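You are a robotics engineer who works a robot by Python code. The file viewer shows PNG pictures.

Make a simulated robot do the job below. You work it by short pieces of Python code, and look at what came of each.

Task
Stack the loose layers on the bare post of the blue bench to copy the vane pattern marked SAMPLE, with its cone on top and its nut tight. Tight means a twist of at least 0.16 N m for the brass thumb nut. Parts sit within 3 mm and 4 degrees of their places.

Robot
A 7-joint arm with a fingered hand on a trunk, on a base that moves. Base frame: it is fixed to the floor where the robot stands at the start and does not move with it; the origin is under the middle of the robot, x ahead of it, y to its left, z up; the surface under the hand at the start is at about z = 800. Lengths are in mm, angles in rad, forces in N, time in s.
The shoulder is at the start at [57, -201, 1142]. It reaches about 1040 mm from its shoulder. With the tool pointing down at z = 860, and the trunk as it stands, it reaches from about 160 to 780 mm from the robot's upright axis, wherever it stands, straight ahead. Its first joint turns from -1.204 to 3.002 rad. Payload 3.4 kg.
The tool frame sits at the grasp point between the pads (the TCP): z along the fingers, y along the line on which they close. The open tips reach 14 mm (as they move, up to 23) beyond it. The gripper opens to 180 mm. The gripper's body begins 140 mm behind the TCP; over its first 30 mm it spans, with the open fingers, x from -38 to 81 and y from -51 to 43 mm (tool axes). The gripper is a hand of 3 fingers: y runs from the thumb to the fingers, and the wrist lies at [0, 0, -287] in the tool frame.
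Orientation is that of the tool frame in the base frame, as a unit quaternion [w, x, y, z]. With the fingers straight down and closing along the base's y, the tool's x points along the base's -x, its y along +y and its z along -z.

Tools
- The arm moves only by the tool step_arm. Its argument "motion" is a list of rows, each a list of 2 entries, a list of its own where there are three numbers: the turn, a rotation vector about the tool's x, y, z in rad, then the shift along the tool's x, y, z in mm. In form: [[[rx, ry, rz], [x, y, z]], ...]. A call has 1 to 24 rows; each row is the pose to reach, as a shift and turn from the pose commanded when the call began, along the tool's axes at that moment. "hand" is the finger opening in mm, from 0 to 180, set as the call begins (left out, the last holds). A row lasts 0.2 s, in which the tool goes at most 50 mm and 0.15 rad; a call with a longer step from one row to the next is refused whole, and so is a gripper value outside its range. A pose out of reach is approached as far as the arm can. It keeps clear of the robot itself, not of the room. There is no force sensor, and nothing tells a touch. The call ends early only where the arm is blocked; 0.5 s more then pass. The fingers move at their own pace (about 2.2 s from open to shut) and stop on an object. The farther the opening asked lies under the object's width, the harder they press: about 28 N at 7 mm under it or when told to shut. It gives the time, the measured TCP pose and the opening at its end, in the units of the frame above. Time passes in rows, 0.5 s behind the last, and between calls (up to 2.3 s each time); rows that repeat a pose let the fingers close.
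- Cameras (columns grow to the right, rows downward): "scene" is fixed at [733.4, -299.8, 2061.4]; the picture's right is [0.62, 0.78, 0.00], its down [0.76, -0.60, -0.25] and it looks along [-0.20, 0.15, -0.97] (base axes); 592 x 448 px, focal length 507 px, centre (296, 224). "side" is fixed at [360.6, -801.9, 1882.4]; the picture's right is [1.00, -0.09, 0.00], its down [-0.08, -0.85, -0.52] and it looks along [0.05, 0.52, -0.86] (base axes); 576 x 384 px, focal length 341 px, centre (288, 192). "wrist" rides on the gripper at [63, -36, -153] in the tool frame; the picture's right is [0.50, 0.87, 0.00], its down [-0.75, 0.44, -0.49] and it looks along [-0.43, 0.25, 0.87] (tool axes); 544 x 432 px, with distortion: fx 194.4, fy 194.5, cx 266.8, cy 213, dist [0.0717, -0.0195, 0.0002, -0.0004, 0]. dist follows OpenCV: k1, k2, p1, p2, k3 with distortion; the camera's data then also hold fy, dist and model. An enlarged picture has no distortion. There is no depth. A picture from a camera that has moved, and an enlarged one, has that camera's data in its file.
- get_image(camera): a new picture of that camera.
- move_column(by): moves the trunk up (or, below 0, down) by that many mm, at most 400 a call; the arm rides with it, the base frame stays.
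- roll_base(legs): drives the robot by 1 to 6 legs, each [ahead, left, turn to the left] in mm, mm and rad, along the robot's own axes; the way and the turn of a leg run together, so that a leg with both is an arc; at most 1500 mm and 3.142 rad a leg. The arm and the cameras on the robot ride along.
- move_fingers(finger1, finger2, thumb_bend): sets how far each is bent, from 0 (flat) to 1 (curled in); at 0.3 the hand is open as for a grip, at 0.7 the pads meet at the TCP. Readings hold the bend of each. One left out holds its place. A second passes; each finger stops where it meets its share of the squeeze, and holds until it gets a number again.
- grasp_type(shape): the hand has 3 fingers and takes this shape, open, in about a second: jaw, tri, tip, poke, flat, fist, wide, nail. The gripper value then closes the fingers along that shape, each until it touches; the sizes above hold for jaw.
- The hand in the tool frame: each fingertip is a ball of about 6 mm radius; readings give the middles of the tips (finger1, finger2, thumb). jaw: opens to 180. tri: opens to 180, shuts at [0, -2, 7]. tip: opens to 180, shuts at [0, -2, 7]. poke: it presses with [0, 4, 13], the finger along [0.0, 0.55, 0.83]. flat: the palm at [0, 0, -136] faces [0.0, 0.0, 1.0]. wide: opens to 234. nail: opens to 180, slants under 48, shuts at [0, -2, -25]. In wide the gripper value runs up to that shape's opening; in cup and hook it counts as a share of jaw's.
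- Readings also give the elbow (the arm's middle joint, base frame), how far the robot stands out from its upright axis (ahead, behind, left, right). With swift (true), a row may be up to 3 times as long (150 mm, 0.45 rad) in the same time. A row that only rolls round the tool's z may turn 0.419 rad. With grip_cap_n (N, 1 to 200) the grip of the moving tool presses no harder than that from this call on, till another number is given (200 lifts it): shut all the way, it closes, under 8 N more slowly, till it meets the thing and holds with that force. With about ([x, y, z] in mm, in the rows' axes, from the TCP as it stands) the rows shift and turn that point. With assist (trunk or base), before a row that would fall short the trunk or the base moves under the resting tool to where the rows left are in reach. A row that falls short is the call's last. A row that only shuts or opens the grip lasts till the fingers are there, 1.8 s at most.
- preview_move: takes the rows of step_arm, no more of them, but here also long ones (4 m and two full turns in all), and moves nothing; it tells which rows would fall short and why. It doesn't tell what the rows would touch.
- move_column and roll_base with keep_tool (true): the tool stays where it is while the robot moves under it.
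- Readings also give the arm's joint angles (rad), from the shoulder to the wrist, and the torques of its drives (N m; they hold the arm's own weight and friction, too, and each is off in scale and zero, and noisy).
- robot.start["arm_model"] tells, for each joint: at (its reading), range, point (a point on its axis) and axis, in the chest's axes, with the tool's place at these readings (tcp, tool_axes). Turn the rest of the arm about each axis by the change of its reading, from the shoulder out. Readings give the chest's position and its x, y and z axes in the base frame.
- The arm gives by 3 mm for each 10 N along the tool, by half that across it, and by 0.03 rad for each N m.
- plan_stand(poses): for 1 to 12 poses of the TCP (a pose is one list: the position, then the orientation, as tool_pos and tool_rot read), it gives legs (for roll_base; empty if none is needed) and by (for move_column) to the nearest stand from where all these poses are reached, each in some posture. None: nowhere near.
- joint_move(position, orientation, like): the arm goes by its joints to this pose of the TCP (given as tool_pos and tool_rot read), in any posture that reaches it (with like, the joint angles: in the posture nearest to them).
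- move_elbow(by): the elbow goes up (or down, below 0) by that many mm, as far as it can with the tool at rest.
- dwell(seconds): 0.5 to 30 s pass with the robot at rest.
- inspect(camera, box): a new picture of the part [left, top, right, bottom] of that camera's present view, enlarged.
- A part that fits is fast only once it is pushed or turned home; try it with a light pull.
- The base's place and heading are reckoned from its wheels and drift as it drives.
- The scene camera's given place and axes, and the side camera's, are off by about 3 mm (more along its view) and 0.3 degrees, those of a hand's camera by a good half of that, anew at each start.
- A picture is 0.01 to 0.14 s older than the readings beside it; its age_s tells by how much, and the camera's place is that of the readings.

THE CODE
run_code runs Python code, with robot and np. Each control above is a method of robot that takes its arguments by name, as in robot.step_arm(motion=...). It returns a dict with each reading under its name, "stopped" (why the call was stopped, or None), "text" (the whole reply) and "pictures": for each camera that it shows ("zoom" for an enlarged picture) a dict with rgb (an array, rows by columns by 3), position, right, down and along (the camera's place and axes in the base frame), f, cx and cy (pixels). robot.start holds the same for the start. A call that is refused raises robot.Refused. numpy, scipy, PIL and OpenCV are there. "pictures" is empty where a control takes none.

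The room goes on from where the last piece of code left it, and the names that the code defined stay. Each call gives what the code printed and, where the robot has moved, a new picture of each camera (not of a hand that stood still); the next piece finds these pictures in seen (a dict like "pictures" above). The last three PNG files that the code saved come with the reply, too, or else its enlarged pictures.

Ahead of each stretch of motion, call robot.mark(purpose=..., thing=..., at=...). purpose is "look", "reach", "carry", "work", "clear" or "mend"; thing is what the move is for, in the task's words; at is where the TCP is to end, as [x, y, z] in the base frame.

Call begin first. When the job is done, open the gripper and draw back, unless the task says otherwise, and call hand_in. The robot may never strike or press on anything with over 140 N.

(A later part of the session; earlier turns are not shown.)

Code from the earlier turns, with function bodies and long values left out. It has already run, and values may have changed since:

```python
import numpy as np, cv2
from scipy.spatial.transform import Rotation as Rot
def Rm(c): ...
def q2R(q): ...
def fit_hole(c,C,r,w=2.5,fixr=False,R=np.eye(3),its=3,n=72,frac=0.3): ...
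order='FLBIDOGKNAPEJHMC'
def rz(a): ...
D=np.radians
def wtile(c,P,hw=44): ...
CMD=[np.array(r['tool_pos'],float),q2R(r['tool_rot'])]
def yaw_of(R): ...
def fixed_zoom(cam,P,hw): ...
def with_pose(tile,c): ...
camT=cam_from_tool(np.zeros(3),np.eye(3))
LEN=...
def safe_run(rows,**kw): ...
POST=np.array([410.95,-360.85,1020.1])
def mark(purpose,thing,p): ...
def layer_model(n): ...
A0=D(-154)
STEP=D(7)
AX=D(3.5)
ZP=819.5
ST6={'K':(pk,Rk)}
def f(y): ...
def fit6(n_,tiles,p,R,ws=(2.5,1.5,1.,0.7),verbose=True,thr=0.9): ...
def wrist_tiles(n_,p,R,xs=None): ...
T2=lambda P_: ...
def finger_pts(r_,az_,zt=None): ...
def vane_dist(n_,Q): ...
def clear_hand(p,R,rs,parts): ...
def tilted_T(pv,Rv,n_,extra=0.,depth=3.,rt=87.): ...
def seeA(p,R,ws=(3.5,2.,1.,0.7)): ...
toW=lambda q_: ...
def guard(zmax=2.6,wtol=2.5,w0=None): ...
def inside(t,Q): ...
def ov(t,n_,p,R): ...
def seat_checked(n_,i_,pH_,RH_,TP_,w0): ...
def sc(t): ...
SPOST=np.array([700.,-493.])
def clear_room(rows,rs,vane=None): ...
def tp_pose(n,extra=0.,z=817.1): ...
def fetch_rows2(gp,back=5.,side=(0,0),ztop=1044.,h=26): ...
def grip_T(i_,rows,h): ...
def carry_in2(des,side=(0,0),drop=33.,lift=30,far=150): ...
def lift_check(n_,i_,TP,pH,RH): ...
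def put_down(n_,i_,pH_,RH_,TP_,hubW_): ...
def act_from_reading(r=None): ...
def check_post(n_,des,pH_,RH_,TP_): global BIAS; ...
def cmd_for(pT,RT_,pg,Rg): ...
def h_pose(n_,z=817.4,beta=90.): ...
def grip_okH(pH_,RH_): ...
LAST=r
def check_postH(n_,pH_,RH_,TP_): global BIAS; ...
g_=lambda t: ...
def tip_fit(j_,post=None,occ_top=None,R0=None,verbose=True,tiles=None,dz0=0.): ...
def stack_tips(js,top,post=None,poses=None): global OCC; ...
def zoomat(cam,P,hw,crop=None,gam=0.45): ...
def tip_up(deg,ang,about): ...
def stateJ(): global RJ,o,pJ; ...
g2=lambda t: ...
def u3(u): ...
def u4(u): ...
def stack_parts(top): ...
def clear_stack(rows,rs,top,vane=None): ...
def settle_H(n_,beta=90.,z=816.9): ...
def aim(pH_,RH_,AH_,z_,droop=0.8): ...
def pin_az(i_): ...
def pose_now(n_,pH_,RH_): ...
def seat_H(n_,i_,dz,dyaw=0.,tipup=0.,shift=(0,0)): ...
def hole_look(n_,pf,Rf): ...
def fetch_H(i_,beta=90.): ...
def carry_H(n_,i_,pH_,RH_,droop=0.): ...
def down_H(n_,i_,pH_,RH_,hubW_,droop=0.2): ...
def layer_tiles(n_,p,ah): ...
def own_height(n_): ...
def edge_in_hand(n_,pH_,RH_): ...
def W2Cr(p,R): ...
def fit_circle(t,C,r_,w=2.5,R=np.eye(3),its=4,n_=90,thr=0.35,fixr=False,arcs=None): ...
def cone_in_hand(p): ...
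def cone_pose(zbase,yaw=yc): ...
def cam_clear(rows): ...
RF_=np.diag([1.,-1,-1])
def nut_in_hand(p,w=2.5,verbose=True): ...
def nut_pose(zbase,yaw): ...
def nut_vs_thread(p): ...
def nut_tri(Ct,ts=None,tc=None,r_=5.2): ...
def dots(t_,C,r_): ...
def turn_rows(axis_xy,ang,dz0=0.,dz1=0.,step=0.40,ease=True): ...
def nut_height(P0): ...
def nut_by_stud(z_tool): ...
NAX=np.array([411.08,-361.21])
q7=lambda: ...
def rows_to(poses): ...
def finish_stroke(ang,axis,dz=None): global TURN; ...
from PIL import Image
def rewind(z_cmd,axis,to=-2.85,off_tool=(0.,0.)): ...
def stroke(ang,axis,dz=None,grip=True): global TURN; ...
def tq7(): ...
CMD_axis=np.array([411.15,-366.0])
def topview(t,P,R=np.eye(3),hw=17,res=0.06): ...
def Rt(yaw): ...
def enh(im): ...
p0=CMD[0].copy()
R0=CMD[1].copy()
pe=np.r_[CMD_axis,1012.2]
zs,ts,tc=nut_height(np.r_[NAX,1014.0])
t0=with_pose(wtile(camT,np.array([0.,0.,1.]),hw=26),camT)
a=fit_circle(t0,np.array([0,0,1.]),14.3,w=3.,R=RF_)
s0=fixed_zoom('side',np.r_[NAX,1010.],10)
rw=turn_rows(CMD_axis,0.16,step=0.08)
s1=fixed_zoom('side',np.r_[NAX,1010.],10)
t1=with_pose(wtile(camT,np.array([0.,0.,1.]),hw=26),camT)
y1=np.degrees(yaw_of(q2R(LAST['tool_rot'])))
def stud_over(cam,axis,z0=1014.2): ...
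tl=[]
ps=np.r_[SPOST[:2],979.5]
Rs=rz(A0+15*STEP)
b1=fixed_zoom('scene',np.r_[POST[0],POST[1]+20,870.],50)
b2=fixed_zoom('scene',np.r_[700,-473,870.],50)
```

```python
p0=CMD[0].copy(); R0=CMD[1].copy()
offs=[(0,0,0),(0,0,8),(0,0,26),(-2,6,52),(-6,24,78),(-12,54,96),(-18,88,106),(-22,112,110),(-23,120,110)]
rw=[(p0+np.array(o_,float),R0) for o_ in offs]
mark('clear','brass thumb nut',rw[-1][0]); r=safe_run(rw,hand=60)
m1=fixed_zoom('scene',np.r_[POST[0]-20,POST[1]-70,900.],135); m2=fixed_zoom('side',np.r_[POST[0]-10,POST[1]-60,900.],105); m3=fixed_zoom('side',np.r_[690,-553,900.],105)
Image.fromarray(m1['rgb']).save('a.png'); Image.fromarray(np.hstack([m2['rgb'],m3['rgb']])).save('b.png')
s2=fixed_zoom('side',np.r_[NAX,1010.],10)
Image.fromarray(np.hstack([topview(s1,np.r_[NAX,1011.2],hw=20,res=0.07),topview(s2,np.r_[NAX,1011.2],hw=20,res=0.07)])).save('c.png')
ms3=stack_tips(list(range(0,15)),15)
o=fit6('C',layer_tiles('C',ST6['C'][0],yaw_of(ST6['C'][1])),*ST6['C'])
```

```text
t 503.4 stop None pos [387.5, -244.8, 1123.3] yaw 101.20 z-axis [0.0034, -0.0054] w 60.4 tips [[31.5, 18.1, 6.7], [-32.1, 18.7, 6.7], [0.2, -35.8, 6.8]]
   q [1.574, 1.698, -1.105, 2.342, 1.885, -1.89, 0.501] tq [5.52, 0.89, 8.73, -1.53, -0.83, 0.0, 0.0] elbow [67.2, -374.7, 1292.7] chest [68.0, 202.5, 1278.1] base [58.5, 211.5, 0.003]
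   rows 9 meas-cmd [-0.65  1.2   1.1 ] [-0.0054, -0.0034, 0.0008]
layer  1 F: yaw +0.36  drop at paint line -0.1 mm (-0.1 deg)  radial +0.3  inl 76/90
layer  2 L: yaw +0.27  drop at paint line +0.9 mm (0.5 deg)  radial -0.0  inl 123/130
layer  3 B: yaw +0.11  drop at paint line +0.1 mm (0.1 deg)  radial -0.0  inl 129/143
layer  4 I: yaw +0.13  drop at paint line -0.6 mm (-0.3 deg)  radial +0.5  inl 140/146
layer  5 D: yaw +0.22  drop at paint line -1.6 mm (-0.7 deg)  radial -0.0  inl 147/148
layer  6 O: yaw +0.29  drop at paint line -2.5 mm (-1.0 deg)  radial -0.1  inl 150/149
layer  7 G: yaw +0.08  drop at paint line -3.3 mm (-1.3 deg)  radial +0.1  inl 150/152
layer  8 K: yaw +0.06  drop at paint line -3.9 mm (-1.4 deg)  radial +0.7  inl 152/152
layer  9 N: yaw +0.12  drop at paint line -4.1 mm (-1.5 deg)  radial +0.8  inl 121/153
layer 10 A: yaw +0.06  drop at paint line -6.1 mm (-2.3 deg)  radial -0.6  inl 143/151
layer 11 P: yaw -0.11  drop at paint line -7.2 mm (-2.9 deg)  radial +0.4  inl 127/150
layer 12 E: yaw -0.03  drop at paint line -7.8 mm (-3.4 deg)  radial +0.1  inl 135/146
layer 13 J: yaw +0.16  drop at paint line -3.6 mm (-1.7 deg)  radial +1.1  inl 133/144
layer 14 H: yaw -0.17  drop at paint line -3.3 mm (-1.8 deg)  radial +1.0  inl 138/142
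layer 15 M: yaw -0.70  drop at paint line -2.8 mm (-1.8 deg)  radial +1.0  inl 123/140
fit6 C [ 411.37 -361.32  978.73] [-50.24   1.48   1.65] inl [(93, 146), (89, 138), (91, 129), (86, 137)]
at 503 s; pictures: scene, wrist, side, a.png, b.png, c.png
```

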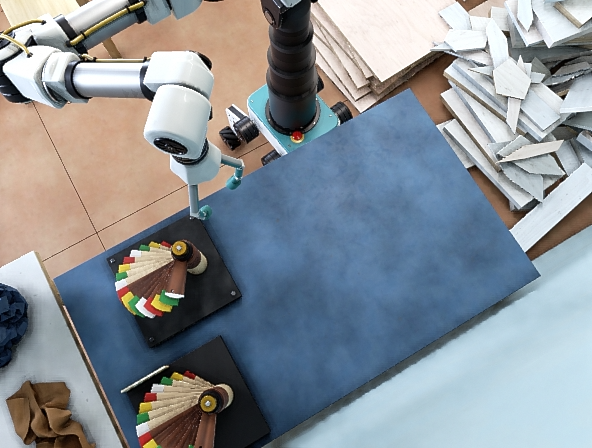

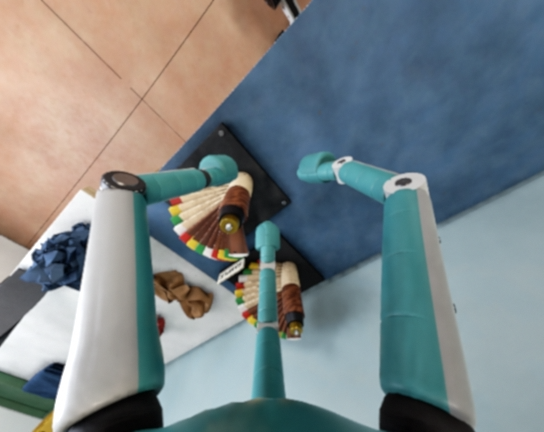

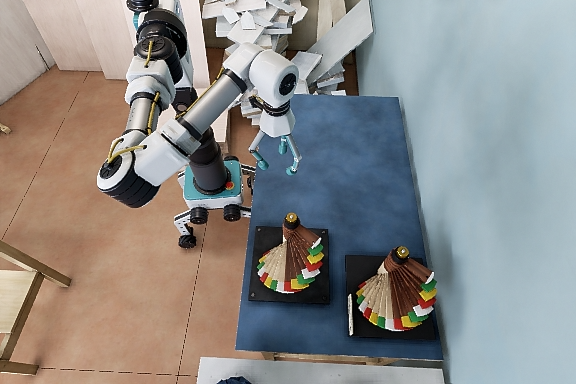

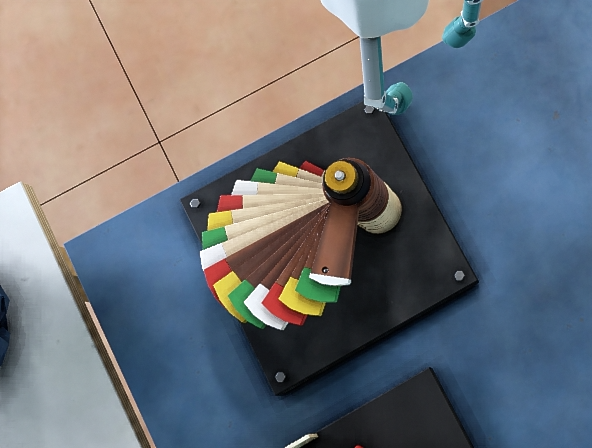

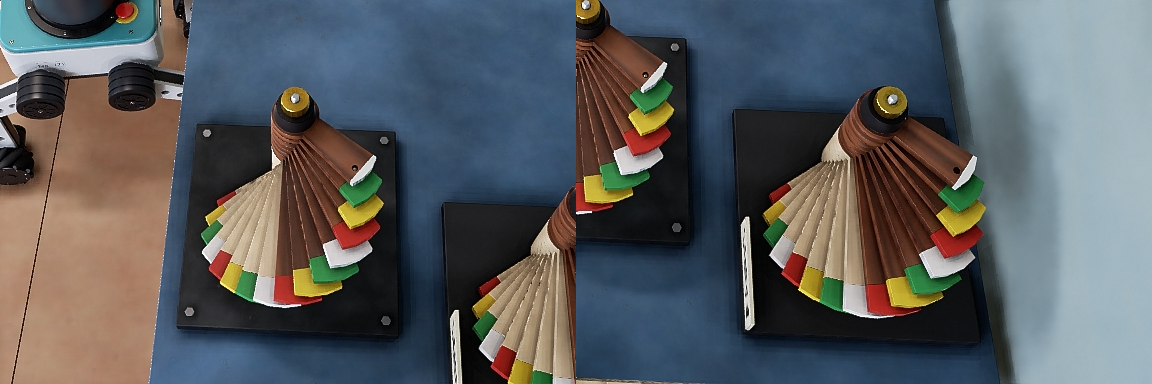

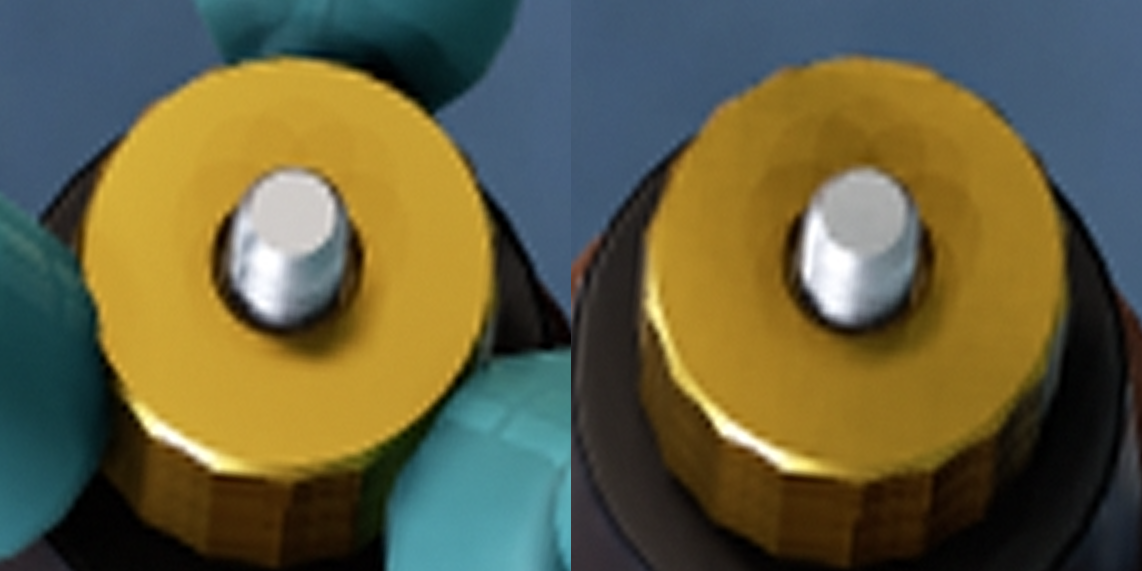

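```python
from PIL import ImageDraw
def projp(t,Q):
    d=Q-t['position']; return np.stack([t['cx']+t['f']*(d@t['right'])/(d@t['along']),t['cy']+t['f']*(d@t['down'])/(d@t['along'])],-1)
def outline(j_,y):
    n_=order[j_]; L=LEN[n_]; P,N,G=layer_model(n_); P=np.array(P); P=P[P[:,0]>L-75]
    ax=np.array([np.cos(AX),np.sin(AX),0]); ay=np.array([-ax[1],ax[0],0]); hw=12.05+(L-28)*np.tan(D(4.25))
    P=np.vstack([P,[ax*(L-28)+ay*s for s in np.arange(-hw,hw,1.5)]])
    a0=A0+j_*STEP; R=rz(a0+y[0])@Rot.from_rotvec([0,-y[1]/(L-28),0]).as_matrix()
    return np.r_[POST[:2],ZP+10*(j_+1)]+rz(a0)@[y[2],0,0]+P@R.T
Qc=np.r_[POST[:2],ZP+110]+rz(A0+10*STEP)@[140,0,0]
for cam,fn,hw_ in (('scene','a.png',42),('side','b.png',38)):
    t=fixed_zoom(cam,Qc,hw_); im=Image.fromarray(t['rgb']).resize((t['rgb'].shape[1]*2,t['rgb'].shape[0]*2),Image.BICUBIC); d=ImageDraw.Draw(im)
    for j_ in (9,10,11):
        L=LEN[order[j_]]
        for y,col in ((ms3[j_][1],(255,0,255)),(np.array([D(0.1),-(L-28)*np.tan(D(1.6)),0.9]),(0,255,255))):
            for u,v in (projp(t,outline(j_,y))+0.5)*2-0.5: d.ellipse([u-1,v-1,u+1,v+1],fill=col)
    im.save(fn)
```

```text
at 503 s; pictures: a.png, b.png
```

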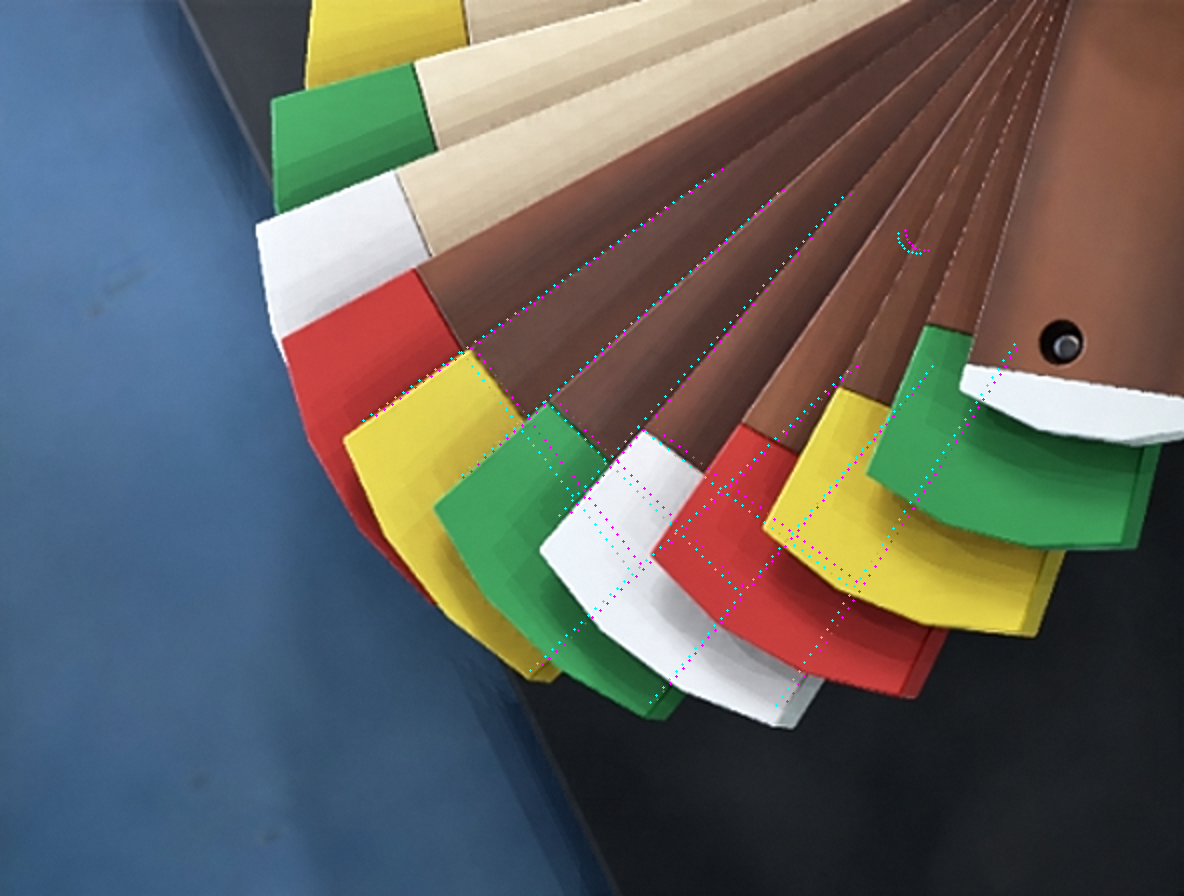

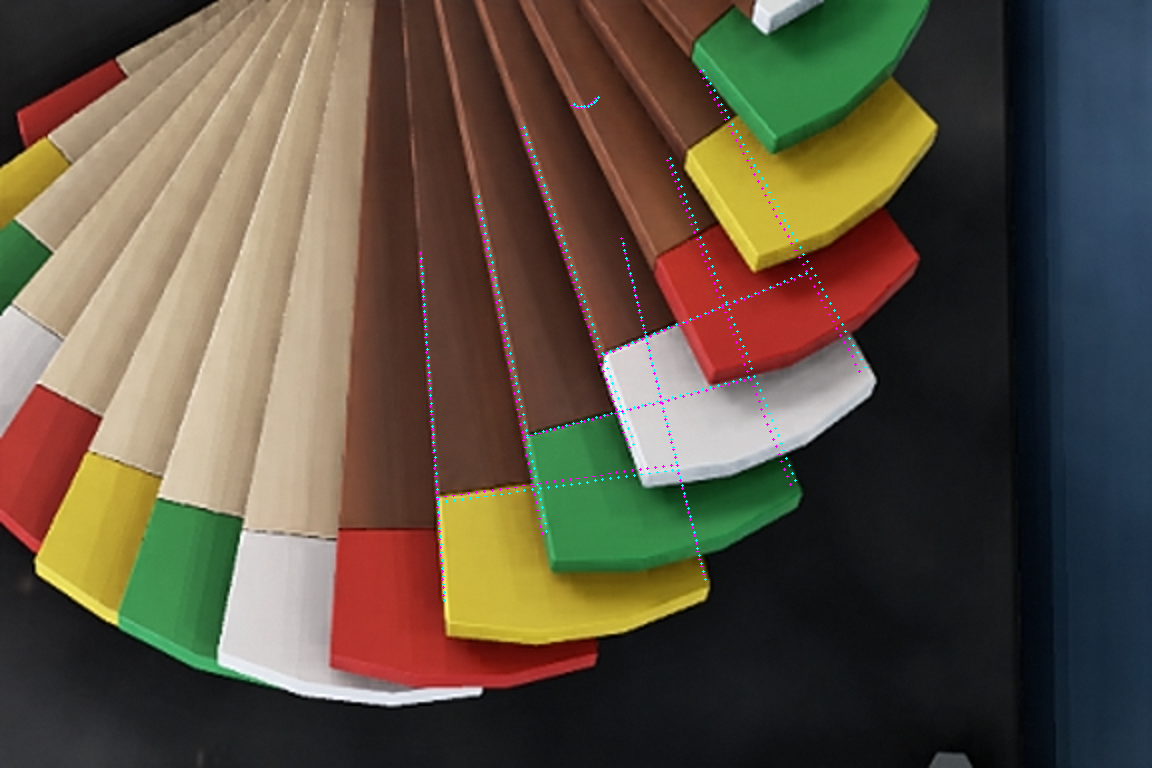

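Request:
hand_in()

```text
Handed in.
```

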